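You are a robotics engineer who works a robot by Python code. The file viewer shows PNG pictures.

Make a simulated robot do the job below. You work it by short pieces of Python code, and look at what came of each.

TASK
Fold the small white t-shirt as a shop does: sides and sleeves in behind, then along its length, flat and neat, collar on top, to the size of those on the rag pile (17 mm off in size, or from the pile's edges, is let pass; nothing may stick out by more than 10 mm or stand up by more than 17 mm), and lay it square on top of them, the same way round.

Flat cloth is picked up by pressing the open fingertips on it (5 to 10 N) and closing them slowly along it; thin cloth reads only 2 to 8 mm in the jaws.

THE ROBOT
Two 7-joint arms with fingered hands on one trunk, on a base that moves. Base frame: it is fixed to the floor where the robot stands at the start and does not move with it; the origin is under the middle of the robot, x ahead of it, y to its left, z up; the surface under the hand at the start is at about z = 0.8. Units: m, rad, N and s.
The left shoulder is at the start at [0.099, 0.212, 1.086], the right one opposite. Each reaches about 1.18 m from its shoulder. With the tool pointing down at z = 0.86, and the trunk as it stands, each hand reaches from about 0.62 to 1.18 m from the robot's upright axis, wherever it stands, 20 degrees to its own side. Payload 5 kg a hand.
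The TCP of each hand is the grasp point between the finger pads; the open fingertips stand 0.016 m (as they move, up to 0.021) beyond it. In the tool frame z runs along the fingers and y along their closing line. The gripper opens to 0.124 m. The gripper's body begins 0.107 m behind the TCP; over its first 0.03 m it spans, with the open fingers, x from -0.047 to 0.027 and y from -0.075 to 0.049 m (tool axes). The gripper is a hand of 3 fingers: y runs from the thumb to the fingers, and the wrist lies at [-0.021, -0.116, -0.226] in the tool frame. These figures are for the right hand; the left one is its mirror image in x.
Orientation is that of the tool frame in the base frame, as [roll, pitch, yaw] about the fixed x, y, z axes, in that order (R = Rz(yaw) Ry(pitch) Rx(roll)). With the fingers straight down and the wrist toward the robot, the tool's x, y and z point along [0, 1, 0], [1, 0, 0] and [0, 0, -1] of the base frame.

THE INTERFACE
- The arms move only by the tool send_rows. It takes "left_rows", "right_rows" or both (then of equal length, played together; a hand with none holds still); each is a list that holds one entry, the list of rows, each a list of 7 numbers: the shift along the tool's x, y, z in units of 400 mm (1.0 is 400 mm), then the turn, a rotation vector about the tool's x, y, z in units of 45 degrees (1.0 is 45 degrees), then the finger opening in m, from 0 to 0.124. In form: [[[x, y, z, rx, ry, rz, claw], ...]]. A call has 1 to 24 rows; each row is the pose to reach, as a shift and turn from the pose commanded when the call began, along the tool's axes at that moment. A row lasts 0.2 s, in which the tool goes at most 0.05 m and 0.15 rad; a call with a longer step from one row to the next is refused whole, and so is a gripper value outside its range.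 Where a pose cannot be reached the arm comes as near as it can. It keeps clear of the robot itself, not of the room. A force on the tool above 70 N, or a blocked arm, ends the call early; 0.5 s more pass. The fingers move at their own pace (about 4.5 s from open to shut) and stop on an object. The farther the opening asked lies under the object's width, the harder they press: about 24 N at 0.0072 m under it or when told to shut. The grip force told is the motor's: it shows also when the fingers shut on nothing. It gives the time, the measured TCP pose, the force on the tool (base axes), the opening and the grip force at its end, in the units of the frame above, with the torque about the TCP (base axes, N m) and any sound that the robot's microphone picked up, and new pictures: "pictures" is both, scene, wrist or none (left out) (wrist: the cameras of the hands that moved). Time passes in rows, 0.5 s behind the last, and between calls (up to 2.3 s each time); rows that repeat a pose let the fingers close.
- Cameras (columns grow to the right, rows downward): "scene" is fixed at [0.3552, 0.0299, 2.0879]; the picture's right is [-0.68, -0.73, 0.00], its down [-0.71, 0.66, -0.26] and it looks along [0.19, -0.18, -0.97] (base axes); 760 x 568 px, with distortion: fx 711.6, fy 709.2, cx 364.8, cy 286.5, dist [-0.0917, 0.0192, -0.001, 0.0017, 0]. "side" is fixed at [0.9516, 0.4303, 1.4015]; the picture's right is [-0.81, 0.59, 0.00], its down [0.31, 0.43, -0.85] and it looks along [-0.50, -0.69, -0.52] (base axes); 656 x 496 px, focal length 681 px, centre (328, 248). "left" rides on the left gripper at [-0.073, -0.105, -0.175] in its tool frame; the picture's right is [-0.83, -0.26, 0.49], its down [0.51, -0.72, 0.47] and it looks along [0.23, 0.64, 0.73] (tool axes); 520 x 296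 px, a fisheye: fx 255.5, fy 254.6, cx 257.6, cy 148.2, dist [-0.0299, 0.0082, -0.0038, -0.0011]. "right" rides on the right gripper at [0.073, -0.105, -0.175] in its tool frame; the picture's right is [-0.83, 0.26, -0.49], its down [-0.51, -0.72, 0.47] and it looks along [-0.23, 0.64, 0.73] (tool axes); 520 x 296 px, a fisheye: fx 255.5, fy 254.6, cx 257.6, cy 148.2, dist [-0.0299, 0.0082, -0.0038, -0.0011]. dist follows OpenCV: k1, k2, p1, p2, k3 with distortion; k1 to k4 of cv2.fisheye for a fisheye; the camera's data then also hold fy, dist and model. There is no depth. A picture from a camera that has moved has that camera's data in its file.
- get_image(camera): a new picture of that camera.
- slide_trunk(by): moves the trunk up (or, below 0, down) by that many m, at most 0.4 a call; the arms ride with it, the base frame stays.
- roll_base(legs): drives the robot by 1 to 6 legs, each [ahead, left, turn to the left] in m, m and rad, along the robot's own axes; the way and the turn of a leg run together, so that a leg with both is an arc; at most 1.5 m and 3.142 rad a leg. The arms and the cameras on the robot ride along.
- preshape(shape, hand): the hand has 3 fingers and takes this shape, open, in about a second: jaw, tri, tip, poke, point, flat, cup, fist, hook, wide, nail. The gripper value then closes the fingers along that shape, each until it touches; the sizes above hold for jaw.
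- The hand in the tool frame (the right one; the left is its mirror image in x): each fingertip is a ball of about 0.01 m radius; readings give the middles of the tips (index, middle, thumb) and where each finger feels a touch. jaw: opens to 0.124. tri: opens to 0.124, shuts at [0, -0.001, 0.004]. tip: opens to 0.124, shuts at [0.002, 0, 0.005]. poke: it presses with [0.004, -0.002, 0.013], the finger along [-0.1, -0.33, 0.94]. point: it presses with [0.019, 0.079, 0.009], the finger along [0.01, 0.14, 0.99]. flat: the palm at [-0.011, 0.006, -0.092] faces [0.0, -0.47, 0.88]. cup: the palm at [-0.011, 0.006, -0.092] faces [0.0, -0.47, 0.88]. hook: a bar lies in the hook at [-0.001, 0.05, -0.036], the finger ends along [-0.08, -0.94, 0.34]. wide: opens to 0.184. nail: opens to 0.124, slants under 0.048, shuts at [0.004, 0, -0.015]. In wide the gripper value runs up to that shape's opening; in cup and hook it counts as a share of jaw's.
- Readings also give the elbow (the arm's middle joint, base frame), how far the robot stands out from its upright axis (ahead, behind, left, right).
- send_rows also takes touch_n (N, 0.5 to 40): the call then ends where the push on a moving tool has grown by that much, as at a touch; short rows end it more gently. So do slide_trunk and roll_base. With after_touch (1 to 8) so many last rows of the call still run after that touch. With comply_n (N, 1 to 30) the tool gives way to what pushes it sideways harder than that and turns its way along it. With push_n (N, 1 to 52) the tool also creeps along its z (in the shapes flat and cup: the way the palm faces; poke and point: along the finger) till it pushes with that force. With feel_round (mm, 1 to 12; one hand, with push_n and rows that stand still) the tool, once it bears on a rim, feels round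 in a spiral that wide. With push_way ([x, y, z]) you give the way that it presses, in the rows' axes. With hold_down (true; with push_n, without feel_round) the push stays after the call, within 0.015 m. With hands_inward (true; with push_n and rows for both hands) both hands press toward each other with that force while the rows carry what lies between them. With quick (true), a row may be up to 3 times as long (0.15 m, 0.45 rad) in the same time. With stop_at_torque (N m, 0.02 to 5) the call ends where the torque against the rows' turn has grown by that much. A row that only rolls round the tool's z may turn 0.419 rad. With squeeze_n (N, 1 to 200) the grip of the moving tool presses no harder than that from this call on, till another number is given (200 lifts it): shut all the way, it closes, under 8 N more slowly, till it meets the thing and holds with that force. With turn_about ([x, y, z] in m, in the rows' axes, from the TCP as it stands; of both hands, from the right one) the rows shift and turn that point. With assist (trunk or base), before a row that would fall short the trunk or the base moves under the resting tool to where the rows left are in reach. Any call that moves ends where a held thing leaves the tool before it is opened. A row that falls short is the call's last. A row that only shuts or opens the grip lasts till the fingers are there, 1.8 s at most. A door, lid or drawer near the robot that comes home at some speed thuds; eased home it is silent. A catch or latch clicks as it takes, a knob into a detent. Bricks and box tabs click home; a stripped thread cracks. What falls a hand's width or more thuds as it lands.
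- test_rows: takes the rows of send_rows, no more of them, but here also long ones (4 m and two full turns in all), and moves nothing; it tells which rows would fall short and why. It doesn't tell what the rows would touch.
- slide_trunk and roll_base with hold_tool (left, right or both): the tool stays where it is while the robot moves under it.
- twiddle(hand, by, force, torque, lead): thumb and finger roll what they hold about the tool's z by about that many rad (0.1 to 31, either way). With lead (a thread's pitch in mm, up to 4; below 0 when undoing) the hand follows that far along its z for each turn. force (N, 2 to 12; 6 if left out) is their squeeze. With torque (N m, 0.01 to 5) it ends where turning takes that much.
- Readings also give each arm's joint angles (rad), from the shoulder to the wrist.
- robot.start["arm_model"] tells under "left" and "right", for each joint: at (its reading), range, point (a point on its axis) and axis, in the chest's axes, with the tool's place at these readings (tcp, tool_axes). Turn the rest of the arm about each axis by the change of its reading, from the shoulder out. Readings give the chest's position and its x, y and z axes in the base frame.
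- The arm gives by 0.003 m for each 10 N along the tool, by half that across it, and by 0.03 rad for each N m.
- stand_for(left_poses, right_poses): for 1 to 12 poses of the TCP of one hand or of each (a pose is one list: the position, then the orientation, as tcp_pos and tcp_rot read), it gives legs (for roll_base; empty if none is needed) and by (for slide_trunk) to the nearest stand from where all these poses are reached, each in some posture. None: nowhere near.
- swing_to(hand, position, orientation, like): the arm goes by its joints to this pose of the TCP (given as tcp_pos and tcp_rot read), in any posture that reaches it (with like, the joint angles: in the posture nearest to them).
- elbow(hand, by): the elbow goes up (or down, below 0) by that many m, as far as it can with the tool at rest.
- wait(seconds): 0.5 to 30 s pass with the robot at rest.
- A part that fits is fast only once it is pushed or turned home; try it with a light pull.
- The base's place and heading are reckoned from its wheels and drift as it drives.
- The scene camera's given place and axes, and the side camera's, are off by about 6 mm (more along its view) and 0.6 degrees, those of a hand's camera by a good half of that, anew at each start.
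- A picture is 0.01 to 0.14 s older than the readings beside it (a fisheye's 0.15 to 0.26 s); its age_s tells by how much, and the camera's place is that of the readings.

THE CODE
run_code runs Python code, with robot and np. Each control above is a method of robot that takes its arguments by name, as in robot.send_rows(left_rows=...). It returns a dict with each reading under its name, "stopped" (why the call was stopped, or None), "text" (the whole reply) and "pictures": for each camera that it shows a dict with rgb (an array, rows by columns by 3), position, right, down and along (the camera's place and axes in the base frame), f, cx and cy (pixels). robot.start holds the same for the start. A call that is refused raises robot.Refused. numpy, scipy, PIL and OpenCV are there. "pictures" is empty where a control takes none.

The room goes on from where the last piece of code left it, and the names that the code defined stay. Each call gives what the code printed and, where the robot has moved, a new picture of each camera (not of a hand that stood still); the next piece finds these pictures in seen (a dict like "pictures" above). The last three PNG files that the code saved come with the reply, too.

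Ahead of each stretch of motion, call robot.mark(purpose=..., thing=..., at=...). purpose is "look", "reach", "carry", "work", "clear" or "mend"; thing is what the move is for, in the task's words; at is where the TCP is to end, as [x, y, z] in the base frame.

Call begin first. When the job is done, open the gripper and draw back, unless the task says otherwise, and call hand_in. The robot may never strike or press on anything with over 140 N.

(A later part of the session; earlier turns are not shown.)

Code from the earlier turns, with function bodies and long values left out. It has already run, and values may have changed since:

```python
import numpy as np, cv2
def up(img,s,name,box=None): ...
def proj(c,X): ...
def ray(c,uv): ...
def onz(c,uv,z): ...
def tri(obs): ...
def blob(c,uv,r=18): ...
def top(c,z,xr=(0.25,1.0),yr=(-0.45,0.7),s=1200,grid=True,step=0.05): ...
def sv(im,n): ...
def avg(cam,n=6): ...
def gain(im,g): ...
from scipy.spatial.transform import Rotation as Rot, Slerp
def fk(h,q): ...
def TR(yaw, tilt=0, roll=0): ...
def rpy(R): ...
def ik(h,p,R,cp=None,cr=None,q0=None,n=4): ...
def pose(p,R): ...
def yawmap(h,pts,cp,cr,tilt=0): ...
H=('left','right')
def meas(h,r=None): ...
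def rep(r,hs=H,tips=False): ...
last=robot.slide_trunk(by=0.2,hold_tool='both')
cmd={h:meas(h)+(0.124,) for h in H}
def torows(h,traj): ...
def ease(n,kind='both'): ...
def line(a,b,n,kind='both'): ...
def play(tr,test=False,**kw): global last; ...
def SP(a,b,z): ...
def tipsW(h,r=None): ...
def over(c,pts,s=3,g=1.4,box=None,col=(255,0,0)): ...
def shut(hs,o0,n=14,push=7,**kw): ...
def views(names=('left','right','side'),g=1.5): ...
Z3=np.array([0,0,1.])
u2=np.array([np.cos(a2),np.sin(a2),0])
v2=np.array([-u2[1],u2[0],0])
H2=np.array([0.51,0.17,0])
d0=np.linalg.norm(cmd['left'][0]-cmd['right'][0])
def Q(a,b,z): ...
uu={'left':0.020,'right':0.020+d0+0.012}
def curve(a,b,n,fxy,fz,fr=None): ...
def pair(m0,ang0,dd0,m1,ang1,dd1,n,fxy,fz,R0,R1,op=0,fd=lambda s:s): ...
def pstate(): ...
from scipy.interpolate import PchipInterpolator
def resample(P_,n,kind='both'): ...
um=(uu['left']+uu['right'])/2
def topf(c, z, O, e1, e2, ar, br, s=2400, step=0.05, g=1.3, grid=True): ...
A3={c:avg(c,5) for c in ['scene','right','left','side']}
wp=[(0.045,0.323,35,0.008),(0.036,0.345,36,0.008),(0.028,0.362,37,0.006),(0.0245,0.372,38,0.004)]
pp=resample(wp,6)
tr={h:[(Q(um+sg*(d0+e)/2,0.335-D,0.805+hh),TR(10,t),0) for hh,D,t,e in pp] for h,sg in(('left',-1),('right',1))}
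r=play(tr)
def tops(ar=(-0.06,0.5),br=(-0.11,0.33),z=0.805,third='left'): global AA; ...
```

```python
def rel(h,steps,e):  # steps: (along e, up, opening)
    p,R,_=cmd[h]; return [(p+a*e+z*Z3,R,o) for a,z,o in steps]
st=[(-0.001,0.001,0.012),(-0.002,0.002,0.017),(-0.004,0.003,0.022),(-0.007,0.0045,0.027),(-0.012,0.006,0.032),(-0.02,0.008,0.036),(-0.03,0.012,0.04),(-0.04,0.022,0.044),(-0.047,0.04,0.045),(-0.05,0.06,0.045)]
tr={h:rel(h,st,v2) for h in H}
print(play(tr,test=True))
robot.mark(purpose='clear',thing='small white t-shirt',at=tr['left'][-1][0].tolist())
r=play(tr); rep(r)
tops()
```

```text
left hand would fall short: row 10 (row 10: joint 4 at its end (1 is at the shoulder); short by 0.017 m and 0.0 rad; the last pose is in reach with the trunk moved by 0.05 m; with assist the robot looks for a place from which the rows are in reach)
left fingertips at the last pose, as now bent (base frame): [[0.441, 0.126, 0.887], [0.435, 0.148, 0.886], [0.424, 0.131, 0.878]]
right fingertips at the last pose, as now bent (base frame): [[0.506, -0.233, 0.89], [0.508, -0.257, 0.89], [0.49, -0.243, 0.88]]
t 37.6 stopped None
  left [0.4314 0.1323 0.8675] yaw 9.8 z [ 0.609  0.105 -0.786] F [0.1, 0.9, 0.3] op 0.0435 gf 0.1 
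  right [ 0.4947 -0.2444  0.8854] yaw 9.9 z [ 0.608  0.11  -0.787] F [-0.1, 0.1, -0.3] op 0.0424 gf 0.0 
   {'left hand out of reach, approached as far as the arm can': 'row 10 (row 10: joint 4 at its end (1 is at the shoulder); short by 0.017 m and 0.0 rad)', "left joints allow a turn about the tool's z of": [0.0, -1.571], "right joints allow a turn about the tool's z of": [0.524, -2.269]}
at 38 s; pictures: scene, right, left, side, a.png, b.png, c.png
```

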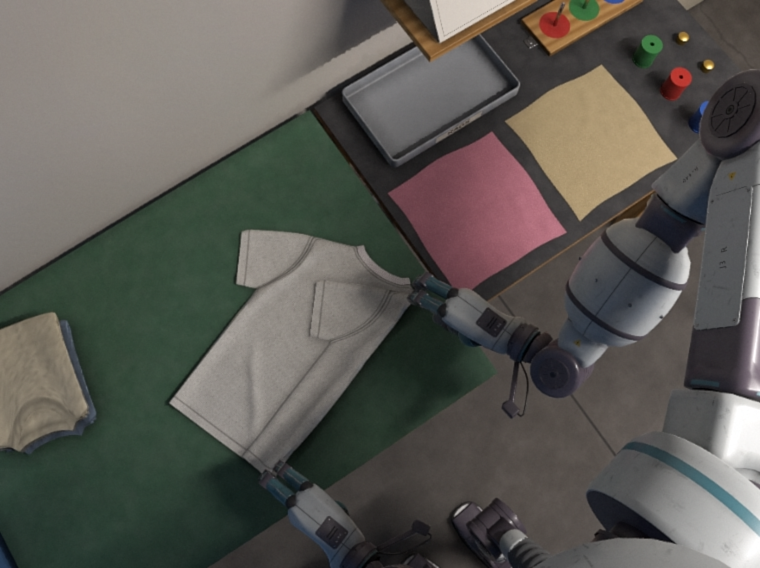

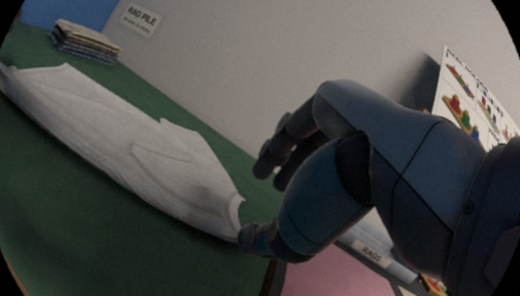

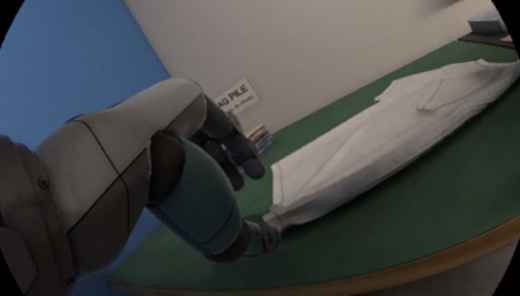

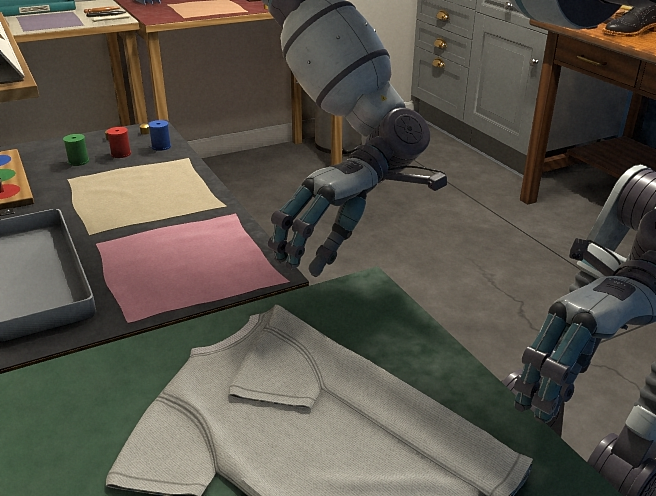

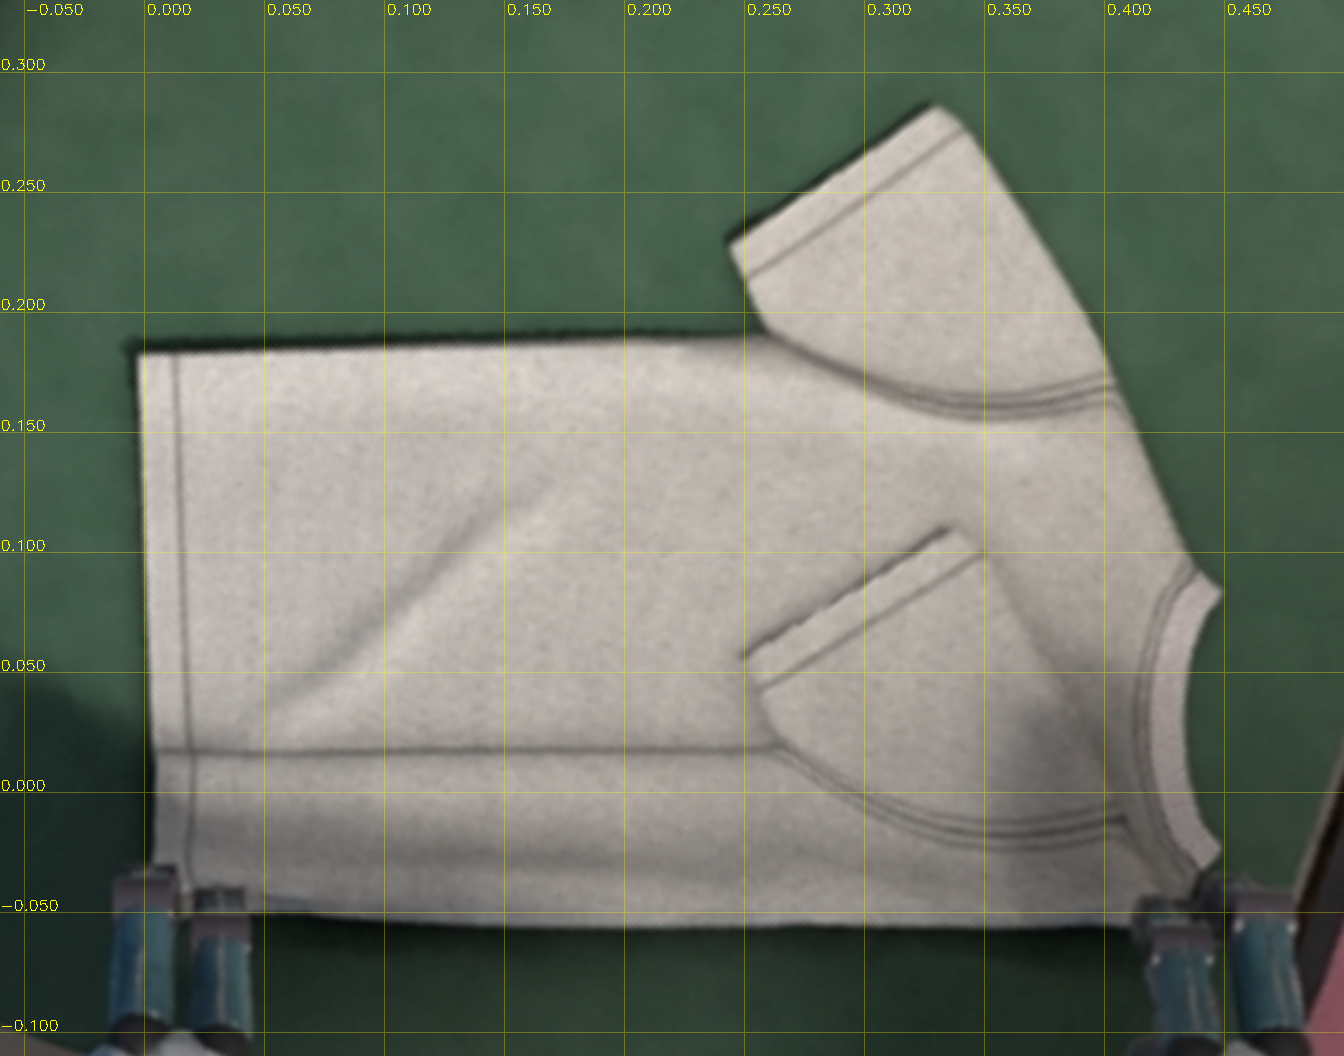

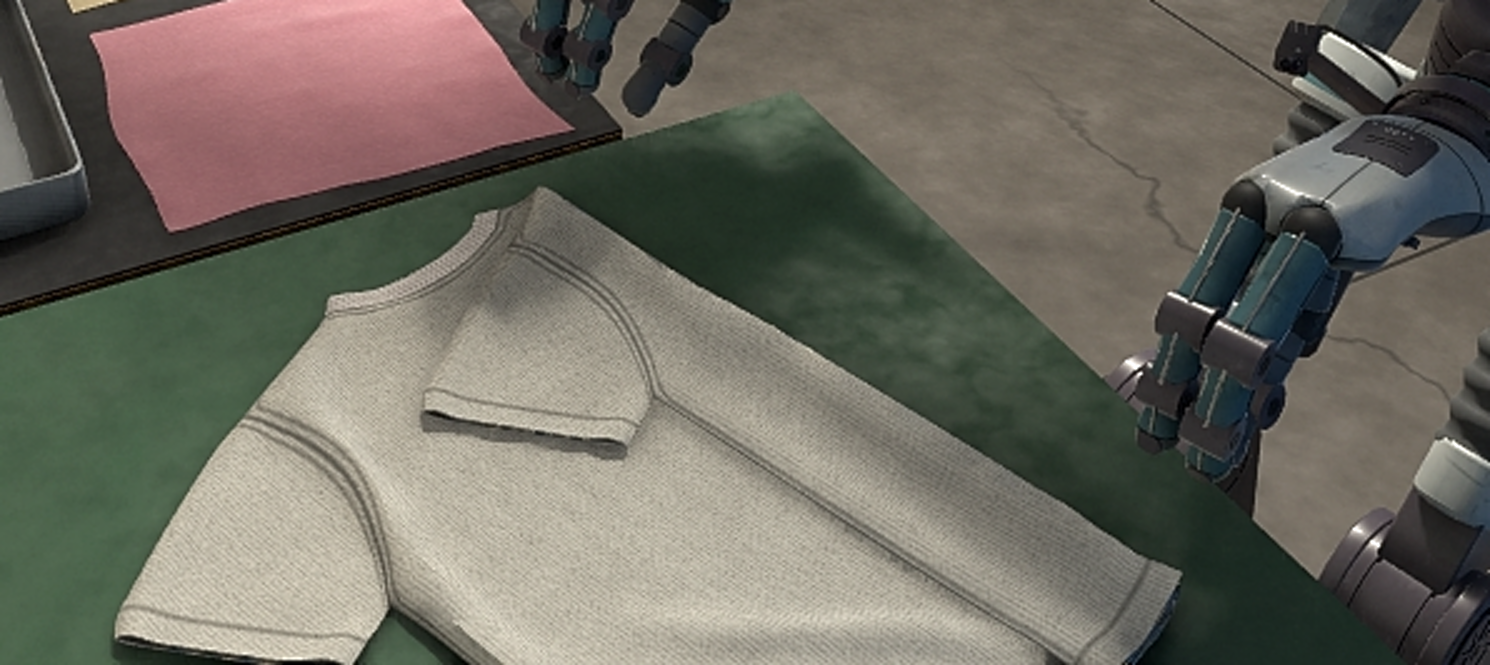

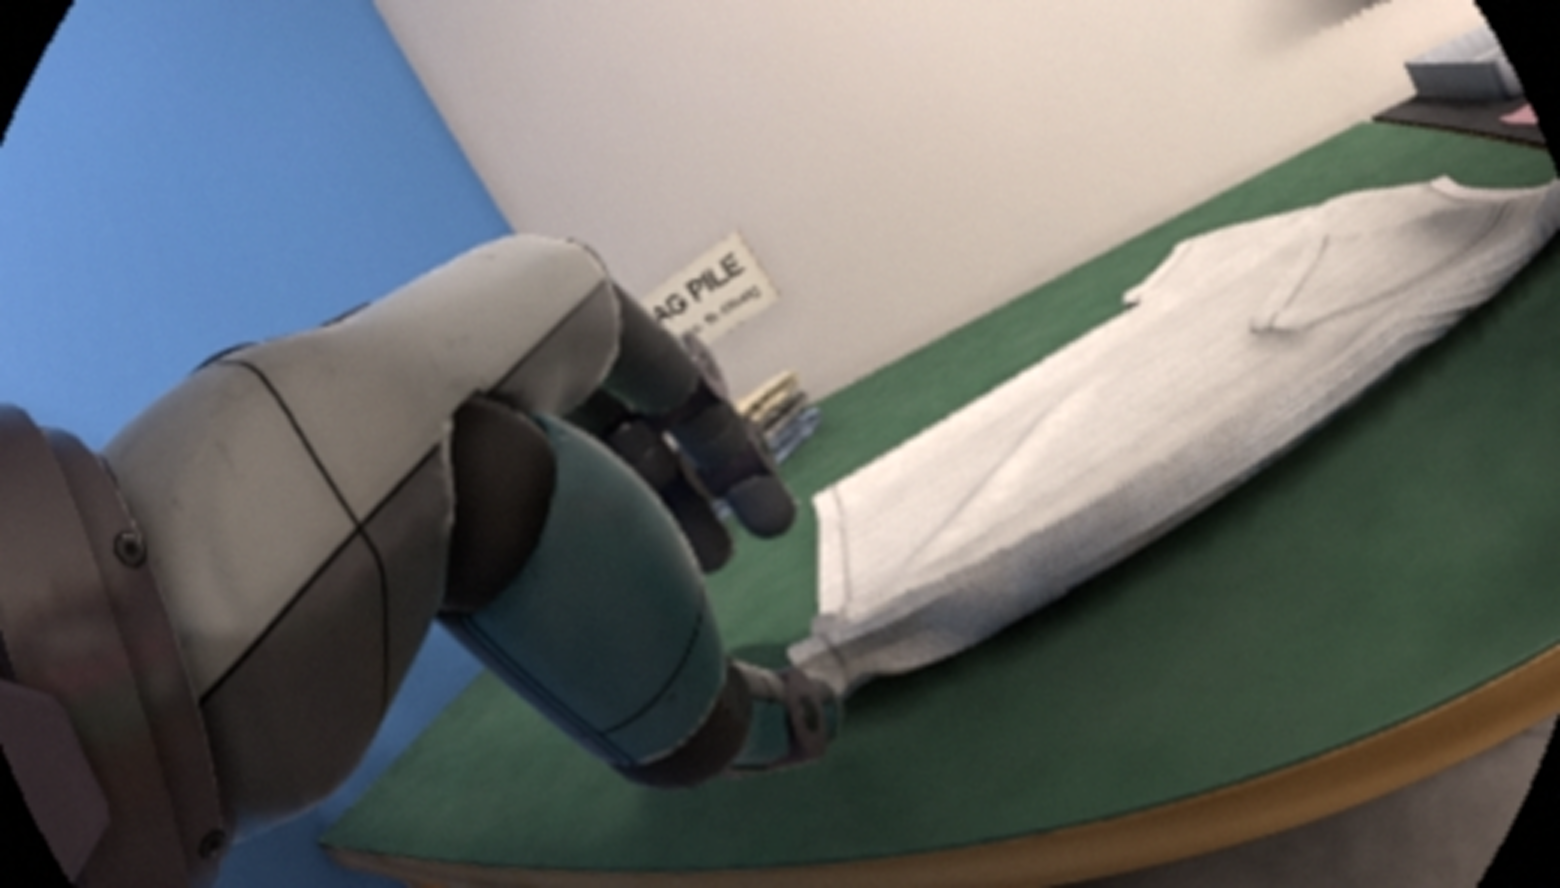

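```python
cmd['left']=(meas('left')[0],cmd['left'][1],0.045)
def bez(a,b,ctrl,n,kind='both',fr=lambda s:s):
    sl=Slerp([0,1],Rot.from_matrix([a[1],b[1]])); P_=[np.array(a[0],float)]+[np.array(c,float) for c in ctrl]+[np.array(b[0],float)]
    out=[]
    for s in ease(n,kind):
        q=list(P_)
        while len(q)>1: q=[q[i]*(1-s)+q[i+1]*s for i in range(len(q)-1)]
        out.append((q[0],sl(min(1,fr(s))).as_matrix(),a[2]+(b[2]-a[2])*min(1,fr(s))))
    return out
def safe(tr,**kw):
    t=play(tr,test=True)
    if not t.startswith('every row'): print(t); raise RuntimeError('reach')
    return play(tr,**kw)
sa=np.radians(33); sd=np.array([-np.sin(sa),np.cos(sa)])   # sleeve axis in (u,v)
cuff=np.array([0.331,0.287])+0.032*np.array([-np.cos(sa),-np.sin(sa)])
tR=cuff-0.0275*sd; print(tR)
gL=Q(0.024,0.158,0.845); gR=Q(tR[0],tR[1],0.845)
tr={'left':bez(cmd['left'],(gL,TR(10),0.035),[gL+0.045*Z3-0.04*v2],10),'right':bez(cmd['right'],(gR,TR(43),0.035),[gR+0.06*Z3-0.04*v2],10)}
robot.mark(purpose='reach',thing='small white t-shirt',at=gL.tolist())
r=safe(tr); rep(r,tips=True); print(gL,gR)
def hover(z=0.805,extra=()):
    global AA
    AA={c:avg(c,4) for c in ['scene','right','left','side']}
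    for h,f in zip(H,'ab'):
        t=tipsW(h); g=t.copy(); g[:,2]=z
        im=over(AA[h],g,s=3)
        for uv in proj(AA[h],t): cv2.circle(im,(int((uv[0]+.5)*3),int((uv[1]+.5)*3)),3,(0,255,255),-1)
        for uv in (proj(AA[h],extra) if len(extra) else []): cv2.circle(im,(int((uv[0]+.5)*3),int((uv[1]+.5)*3)),3,(0,0,255),-1)
        sv(im,f+'.png')
hover(extra=[Q(-0.003,0.183,0.805),Q(0.1,0.186,0.805),Q(0.331,0.287,0.805),Q(0.243,0.229,0.805),Q(0.26,0.19,0.805),Q(0.449,0.084,0.805)])
```

```text
[0.3191 0.2465]
Traceback (most recent call last):
  File "code20", line 21, in <module>
    r=safe(tr); rep(r,tips=True); print(gL,gR)
  File "code20", line 14, in safe
    return play(tr,**kw)
  File "code8", line 18, in play
    last=robot.send_rows(**args,**kw)
Refused: row 3 steps farther than a row can; nothing moved
at 38 s; pictures: scene, side
```

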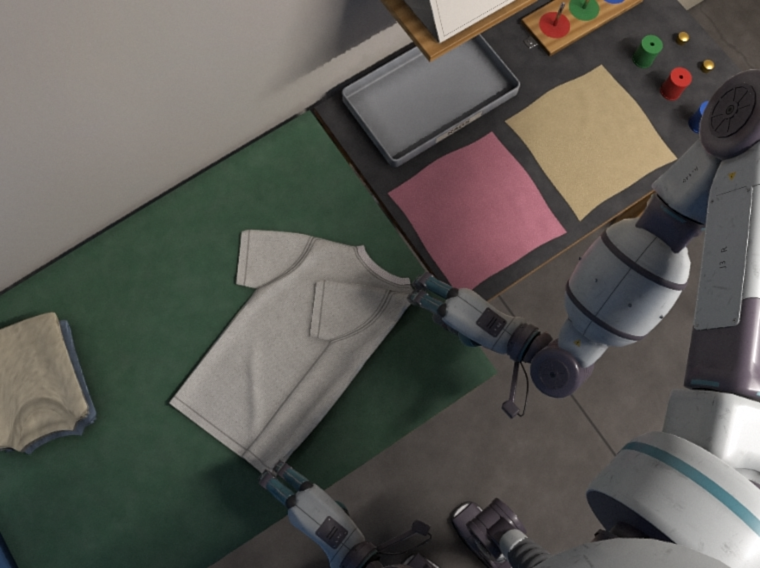

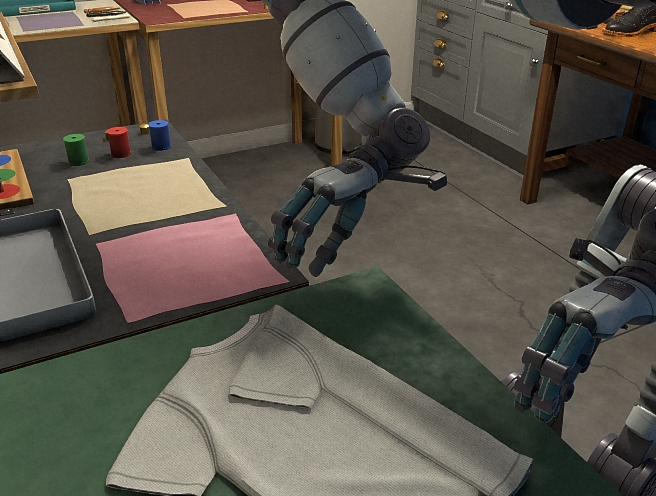

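```python
def hover(z=0.805,extra=()):
    global AA
    AA={c:avg(c,4) for c in ['scene','right','left','side']}
    for h,f in zip(H,'ab'):
        t=tipsW(h); g=t.copy(); g[:,2]=z
        im=over(AA[h],g,s=3)
        for uv in proj(AA[h],t): cv2.circle(im,(int((uv[0]+.5)*3),int((uv[1]+.5)*3)),3,(0,255,255),-1)
        for uv in (proj(AA[h],extra) if len(extra) else []): cv2.circle(im,(int((uv[0]+.5)*3),int((uv[1]+.5)*3)),3,(0,0,255),-1)
        sv(im,f+'.png')
tr={'left':bez(cmd['left'],(gL,TR(10),0.035),[gL+0.045*Z3-0.07*v2],13),'right':bez(cmd['right'],(gR,TR(43),0.035),[gR+0.06*Z3-0.10*v2],13)}
robot.mark(purpose='reach',thing='small white t-shirt',at=gL.tolist())
r=safe(tr); rep(r,tips=True); print(gL,gR)
hover(extra=[Q(-0.003,0.183,0.805),Q(0.1,0.186,0.805),Q(0.331,0.287,0.805),Q(0.243,0.229,0.805),Q(0.26,0.19,0.805),Q(0.449,0.084,0.805)])
```

```text
t 41.0 stopped None
  left [0.6696 0.1731 0.846 ] yaw 10.1 z [ 0.007  0.001 -1.   ] F [0.1, 0.2, -0.1] op 0.0362 gf 0.0 [[-0.0085, 0.0273, 0.0045], [0.0157, 0.0264, 0.0047], [-0.0004, -0.028, 0.0026]]
  right [ 0.8076 -0.1013  0.8416] yaw 43.0 z [ 0.001  0.001 -1.   ] F [-0.8, -0.1, 0.1] op 0.0354 gf 0.1 [[0.0077, 0.0279, 0.0054], [-0.0152, 0.0279, 0.005], [0.0008, -0.0285, 0.0038]]
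   {"left joints allow a turn about the tool's z of": [4.189, -0.698], "right joints allow a turn about the tool's z of": [0.0, 0.0]}
[0.6698 0.1738 0.845 ] [ 0.8082 -0.1015  0.845 ]
at 41 s; pictures: scene, right, left, side, a.png, b.png
```

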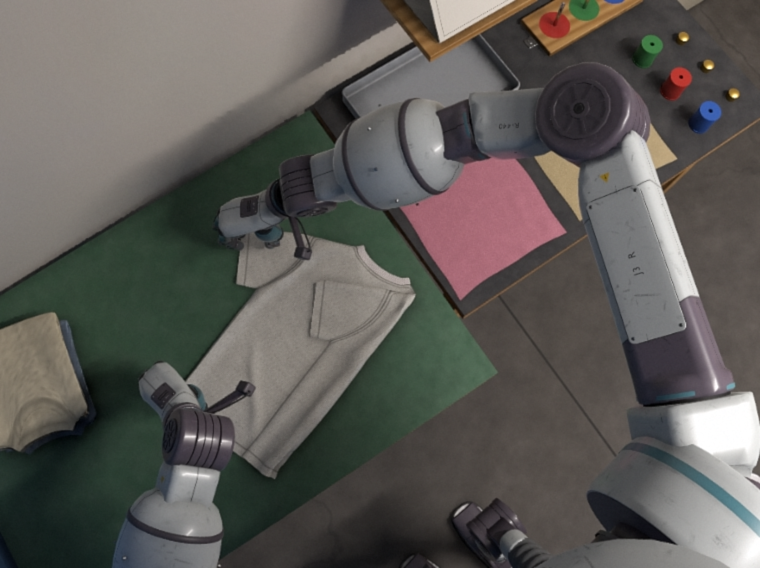

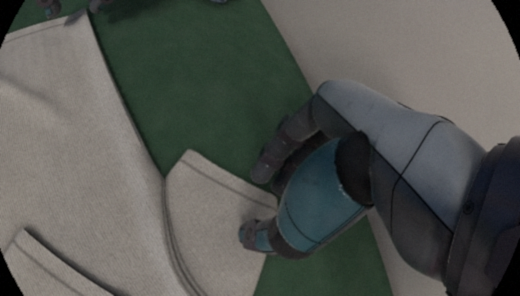

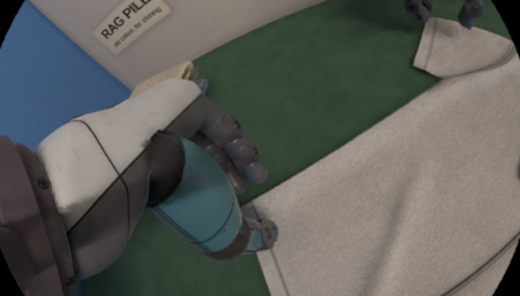

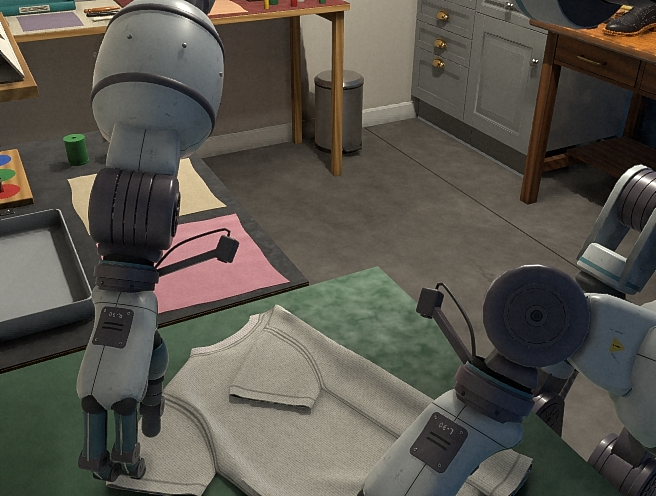

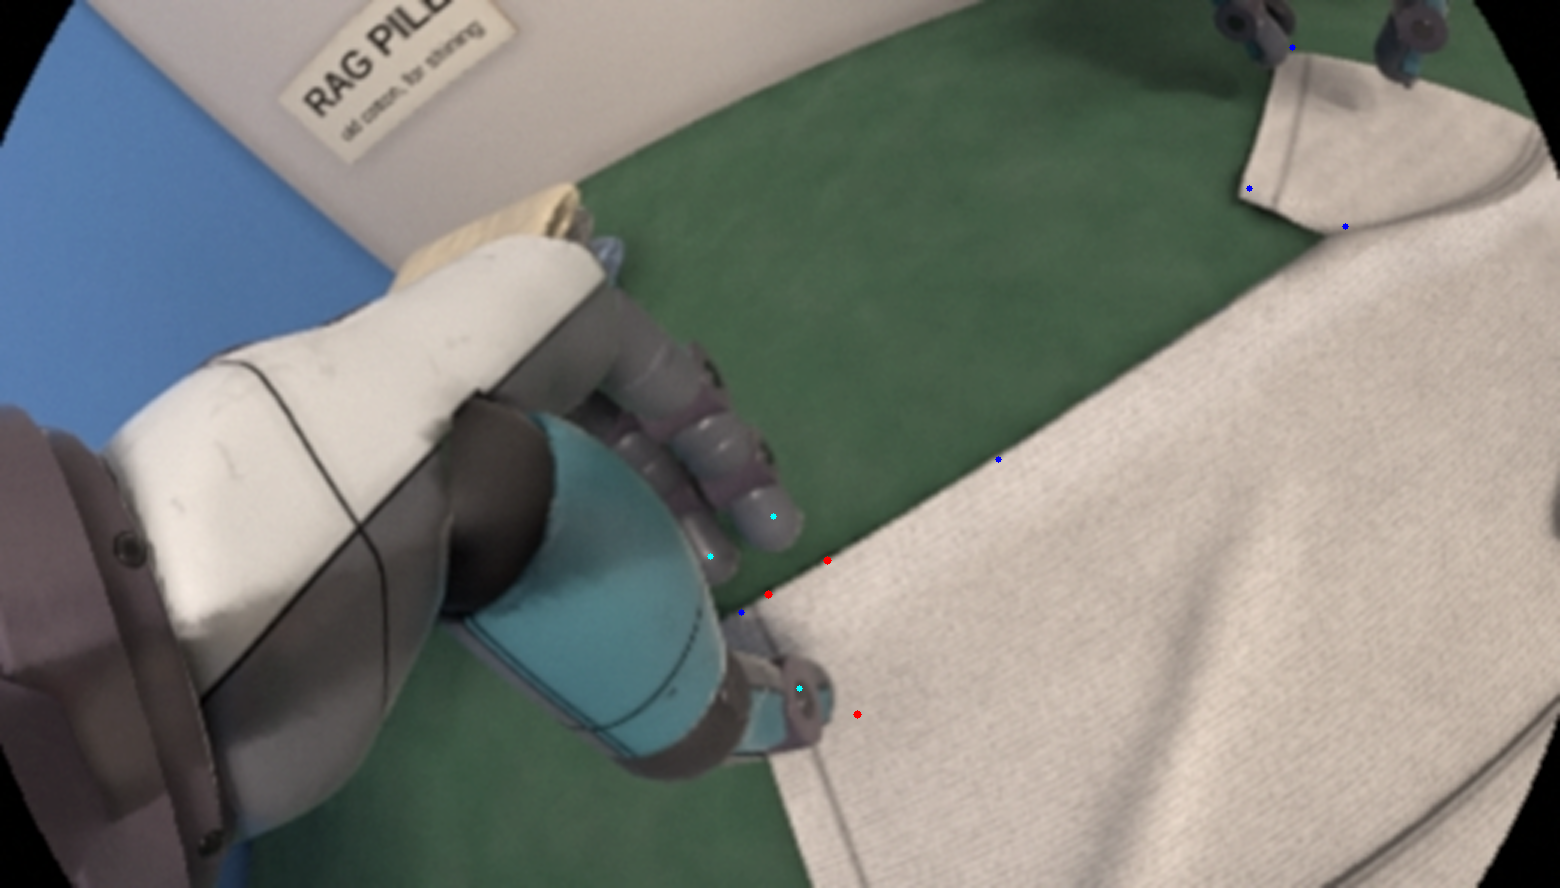

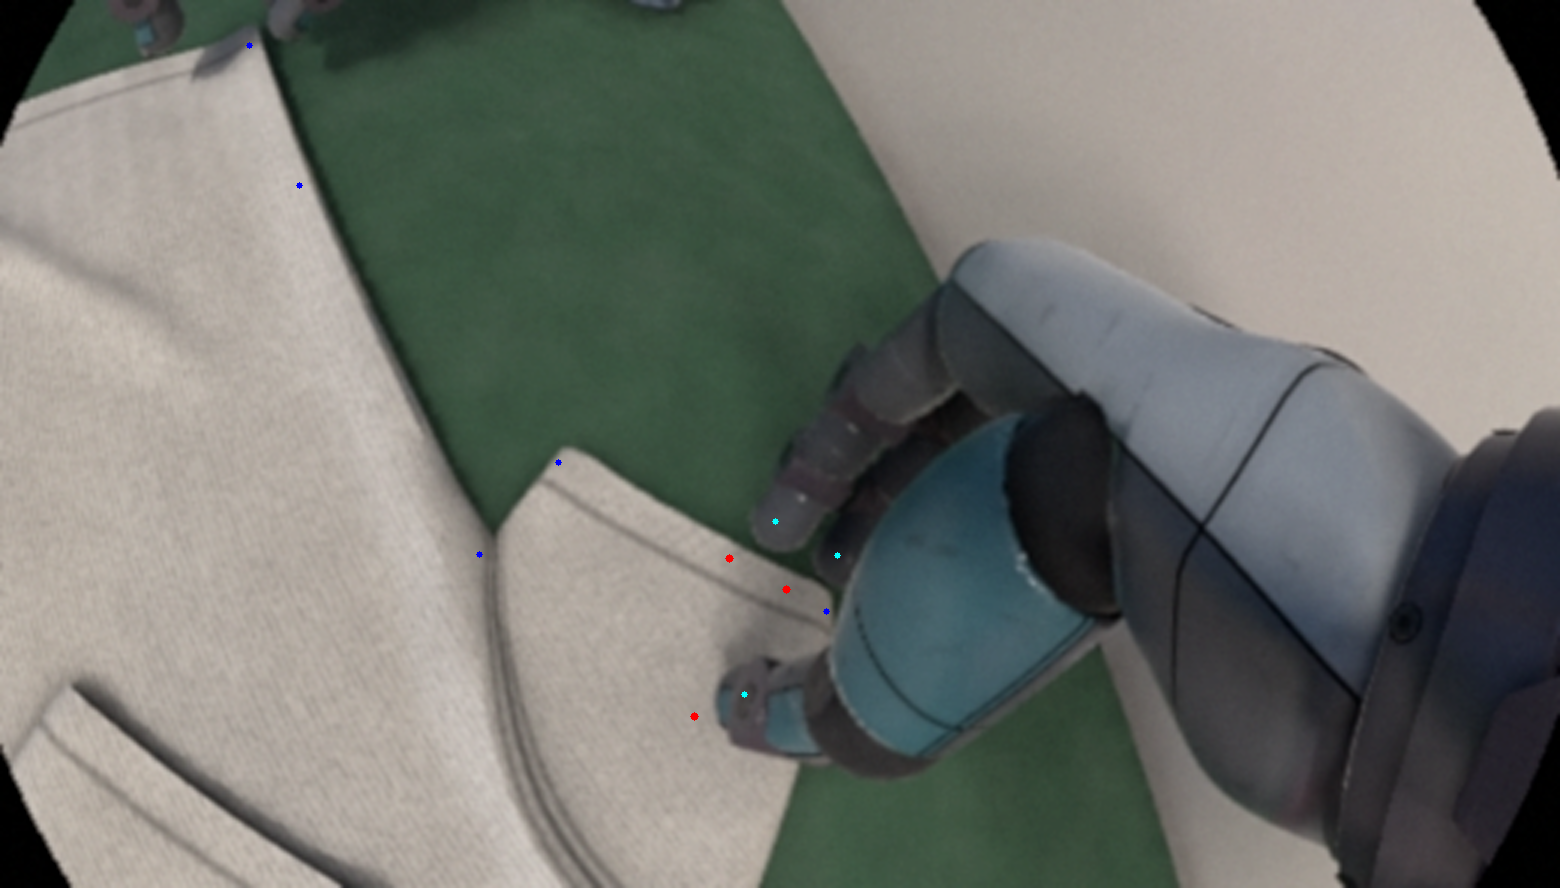

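```python
print(last['right_joint angles'],last['right_elbow'],last['left_joint angles'],last['left_elbow'],last['chest position'])
sd3=sd[0]*u2+sd[1]*v2
gL=Q(0.019,0.158,0.824); gR=Q(tR[0],tR[1],0.824)+0.005*sd3
tr={'left':[(gL-[0,0,.008],TR(10),0),(Q(0.019,0.12,0.85),TR(10,15),0),(Q(0.019,0.088,0.827),TR(10,30),0),(Q(0.019,0.04,0.85),TR(10,30),0)],
'right':[(gR-[0,0,.008],TR(43),0),(Q(0.325,0.12,0.91),TR(10,15),0),(Q(0.325,0.0,0.832),TR(-23,30),0),(Q(0.30,-0.04,0.86),TR(-23,30),0)]}
print(play(tr,test=True))
```

```text
[-1.037, 2.56, 0.878, 1.538, 1.508, -0.323, 0.304] [0.4752, -0.4512, 1.3151] [1.045, 0.782, -0.929, 2.059, 0.384, -1.494, 1.152] [0.293, 0.529, 1.0079] [0.0413, 0.0, 1.2912]
right hand would fall short: row 3, 4 (row 3: joint 1, 2 at its end (1 is at the shoulder); short by 0.032 m and 0.14 rad; another posture of the arm reaches the last pose; with assist the robot looks for a place from which the rows are in reach)
left fingertips at the last pose, as now bent (base frame): [[0.579, 0.154, 0.859], [0.575, 0.177, 0.859], [0.53, 0.154, 0.833]]
right fingertips at the last pose, as now bent (base frame): [[0.55, -0.135, 0.866], [0.541, -0.157, 0.866], [0.501, -0.123, 0.838]]
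at 41 s; pictures: scene, side
```

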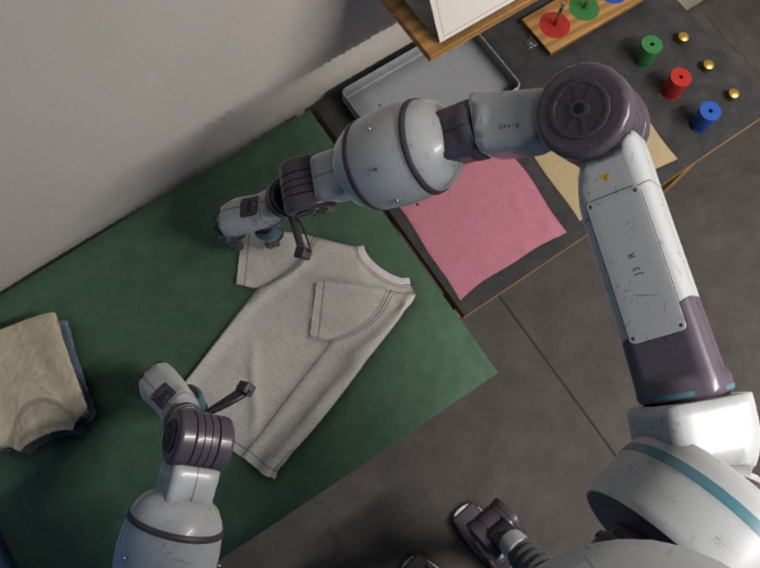

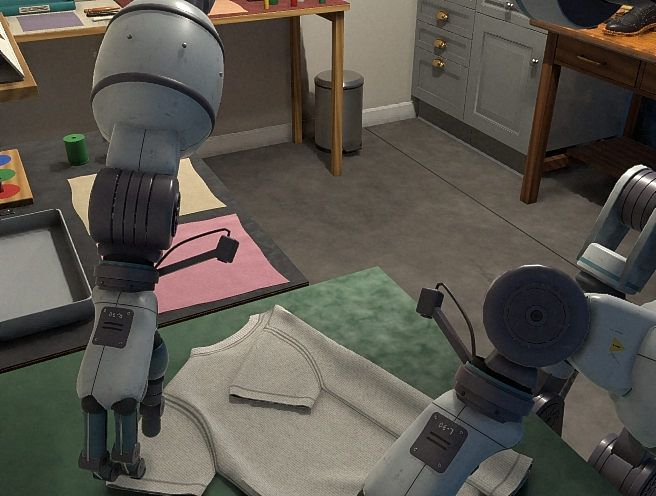

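```python
for yw,tl,rl in [(-23,30,0),(-23,20,0),(-23,10,0),(-23,30,-20),(-23,30,20),(-23,20,-20),(-10,30,0),(-10,30,-15),(0,30,0),(10,30,0)]:
    g=(gR-[0,0,.008],TR(20-yw),0); e=(Q(0.325,0.0,0.832),TR(yw,tl,rl),0); e2=(Q(0.305,-0.045,0.86),TR(yw,tl,rl),0)
    t=play({'right':[g]+bez(g,e,[Q(0.325,0.12,1.0)],10)+[e2]},test=True)
    print(yw,tl,rl,TR(yw,tl,rl)[:,2].round(2),t.split('\n')[0][:150])
```

```text
-23 30 0 [ 0.46 -0.2  -0.87] right hand would fall short: row 10, 11, 12 (row 10: joint 1, 2 at its end (1 is at the shoulder); short by 0.011 m and 0.035 rad; another posture of 
-23 20 0 [ 0.31 -0.13 -0.94] right hand would fall short: row 11, 12 (row 11: joint 1, 2 at its end (1 is at the shoulder); short by 0.007 m and 0.017 rad; another posture of the 
-23 10 0 [ 0.16 -0.07 -0.98] every row is in reach
-23 30 -20 [ 0.3  -0.5  -0.81] right hand would fall short: row 9, 10, 11, 12 (row 9: joint 1, 2 at its end (1 is at the shoulder); short by 0.025 m and 0.105 rad; another posture o
-23 30 20 [ 0.57  0.13 -0.81] right hand would fall short: row 11, 12 (row 11: joint 1, 2 at its end (1 is at the shoulder); short by 0.005 m and 0.017 rad; another posture of the 
-23 20 -20 [ 0.16 -0.44 -0.88] right hand would fall short: row 9, 10, 11, 12 (row 9: joint 1, 2 at its end (1 is at the shoulder); short by 0.007 m and 0.035 rad; another posture o
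-10 30 0 [ 0.49 -0.09 -0.87] right hand would fall short: row 11, 12 (row 11: joint 1, 2 at its end (1 is at the shoulder); short by 0.008 m and 0.017 rad; another posture of the 
-10 30 -15 [ 0.43 -0.34 -0.84] right hand would fall short: row 10, 11, 12 (row 10: joint 1, 2 at its end (1 is at the shoulder); short by 0.021 m and 0.052 rad; another posture of 
0 30 0 [ 0.5   0.   -0.87] every row is in reach
10 30 0 [ 0.49  0.09 -0.87] every row is in reach
at 41 s; pictures: scene, side
```

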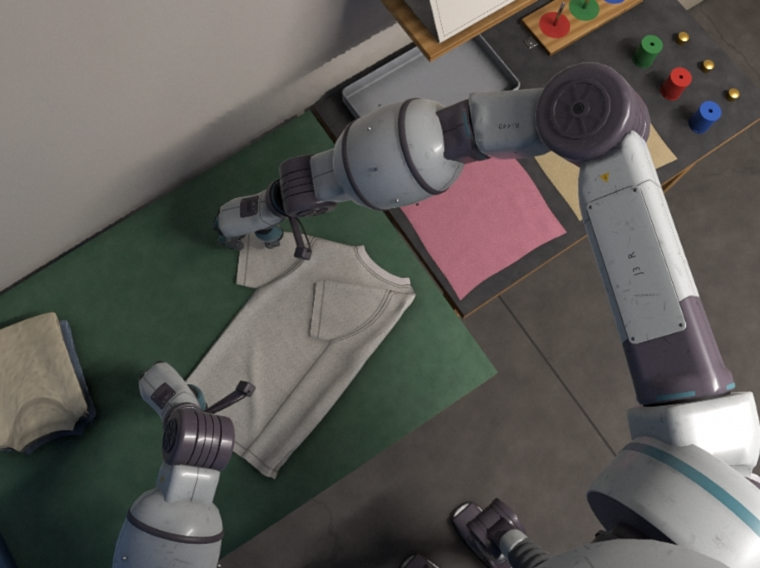

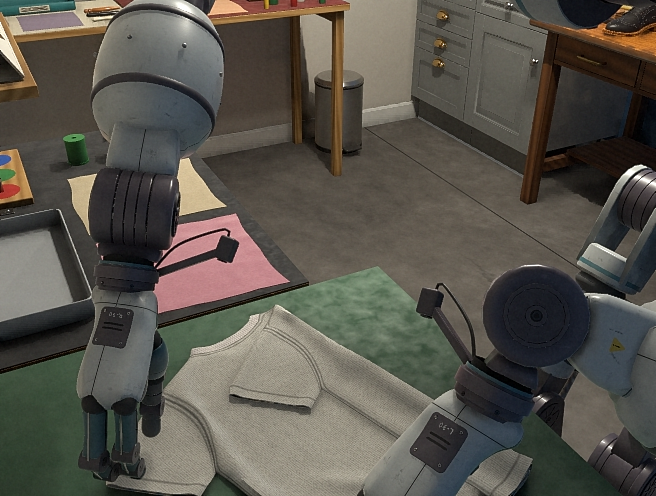

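```python
yR=27; e27=np.array([np.cos(np.radians(yR)),np.sin(np.radians(yR)),0])
cuff=np.array([0.331,0.287])+0.028*np.array([-np.cos(sa),-np.sin(sa)])
gR=Q(cuff[0],cuff[1],0.824)+0.005*sd3-0.0275*e27
print((gR-H2)@u2,(gR-H2)@v2)
g=(gR-[0,0,.008],TR(yR),0); e=(Q(0.316,-0.005,0.832),TR(-7,27),0); e2=(Q(0.31,-0.055,0.86),TR(-3,27),0)
t=play({'right':[g]+bez(g,e,[Q(0.325,0.12,1.0)],10)+[e2]},test=True); print(t)
assert t.startswith('every')
robot.mark(purpose='reach',thing='small white t-shirt',at=gL.tolist())
r=safe({'left':line(cmd['left'],(gL,TR(10),0.035),4,'out'),'right':line(cmd['right'],(gR,TR(yR),0.035),4,'out')}); rep(r)
r=play({h:[cmd[h]]*7 for h in H},push_n=7); rep(r,tips=True)
views()
```

```text
0.3128342508023282 0.24964507907032277
every row is in reach
right fingertips at the last pose, as now bent (base frame): [[0.537, -0.138, 0.864], [0.536, -0.161, 0.864], [0.486, -0.144, 0.839]]
t 42.3 stopped None
  left [0.6686 0.1788 0.8248] yaw 10.1 z [ 0.007  0.001 -1.   ] F [0.4, 0.4, 0.0] op 0.0362 gf 0.1 
  right [ 0.8107 -0.0944  0.821 ] yaw 26.8 z [-0. -0. -1.] F [0.1, 0.3, 1.4] op 0.0354 gf 0.1 
   {"left joints allow a turn about the tool's z of": [4.189, -1.745], "right joints allow a turn about the tool's z of": [0.175, -0.175]}
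t 44.2 stopped None
  left [0.6684 0.1782 0.8183] yaw 10.1 z [ 0.004 -0.001 -1.   ] F [0.8, 0.7, 6.3] op 0.0365 gf 0.1 [[-0.0085, 0.0273, 0.0045], [0.0157, 0.0264, 0.0047], [-0.0004, -0.028, 0.0026]]
  right [ 0.8106 -0.0939  0.8199] yaw 26.9 z [ 0.002 -0.001 -1.   ] F [0.2, 0.1, 6.7] op 0.0313 gf 1.6 [[0.008, 0.0226, 0.0037], [-0.0142, 0.0248, 0.0035], [0.0003, -0.0229, 0.0031]]
   {'left_mean force': [0.13, 0.49, 4.83], 'right_mean force': [0.35, -0.02, 5.54], "left joints allow a turn about the tool's z of": [4.189, -1.745], "right joints allow a turn about the tool's z of": [0.175, -0.175]}
at 44 s; pictures: scene, right, left, side, a.png, b.png, c.png
```

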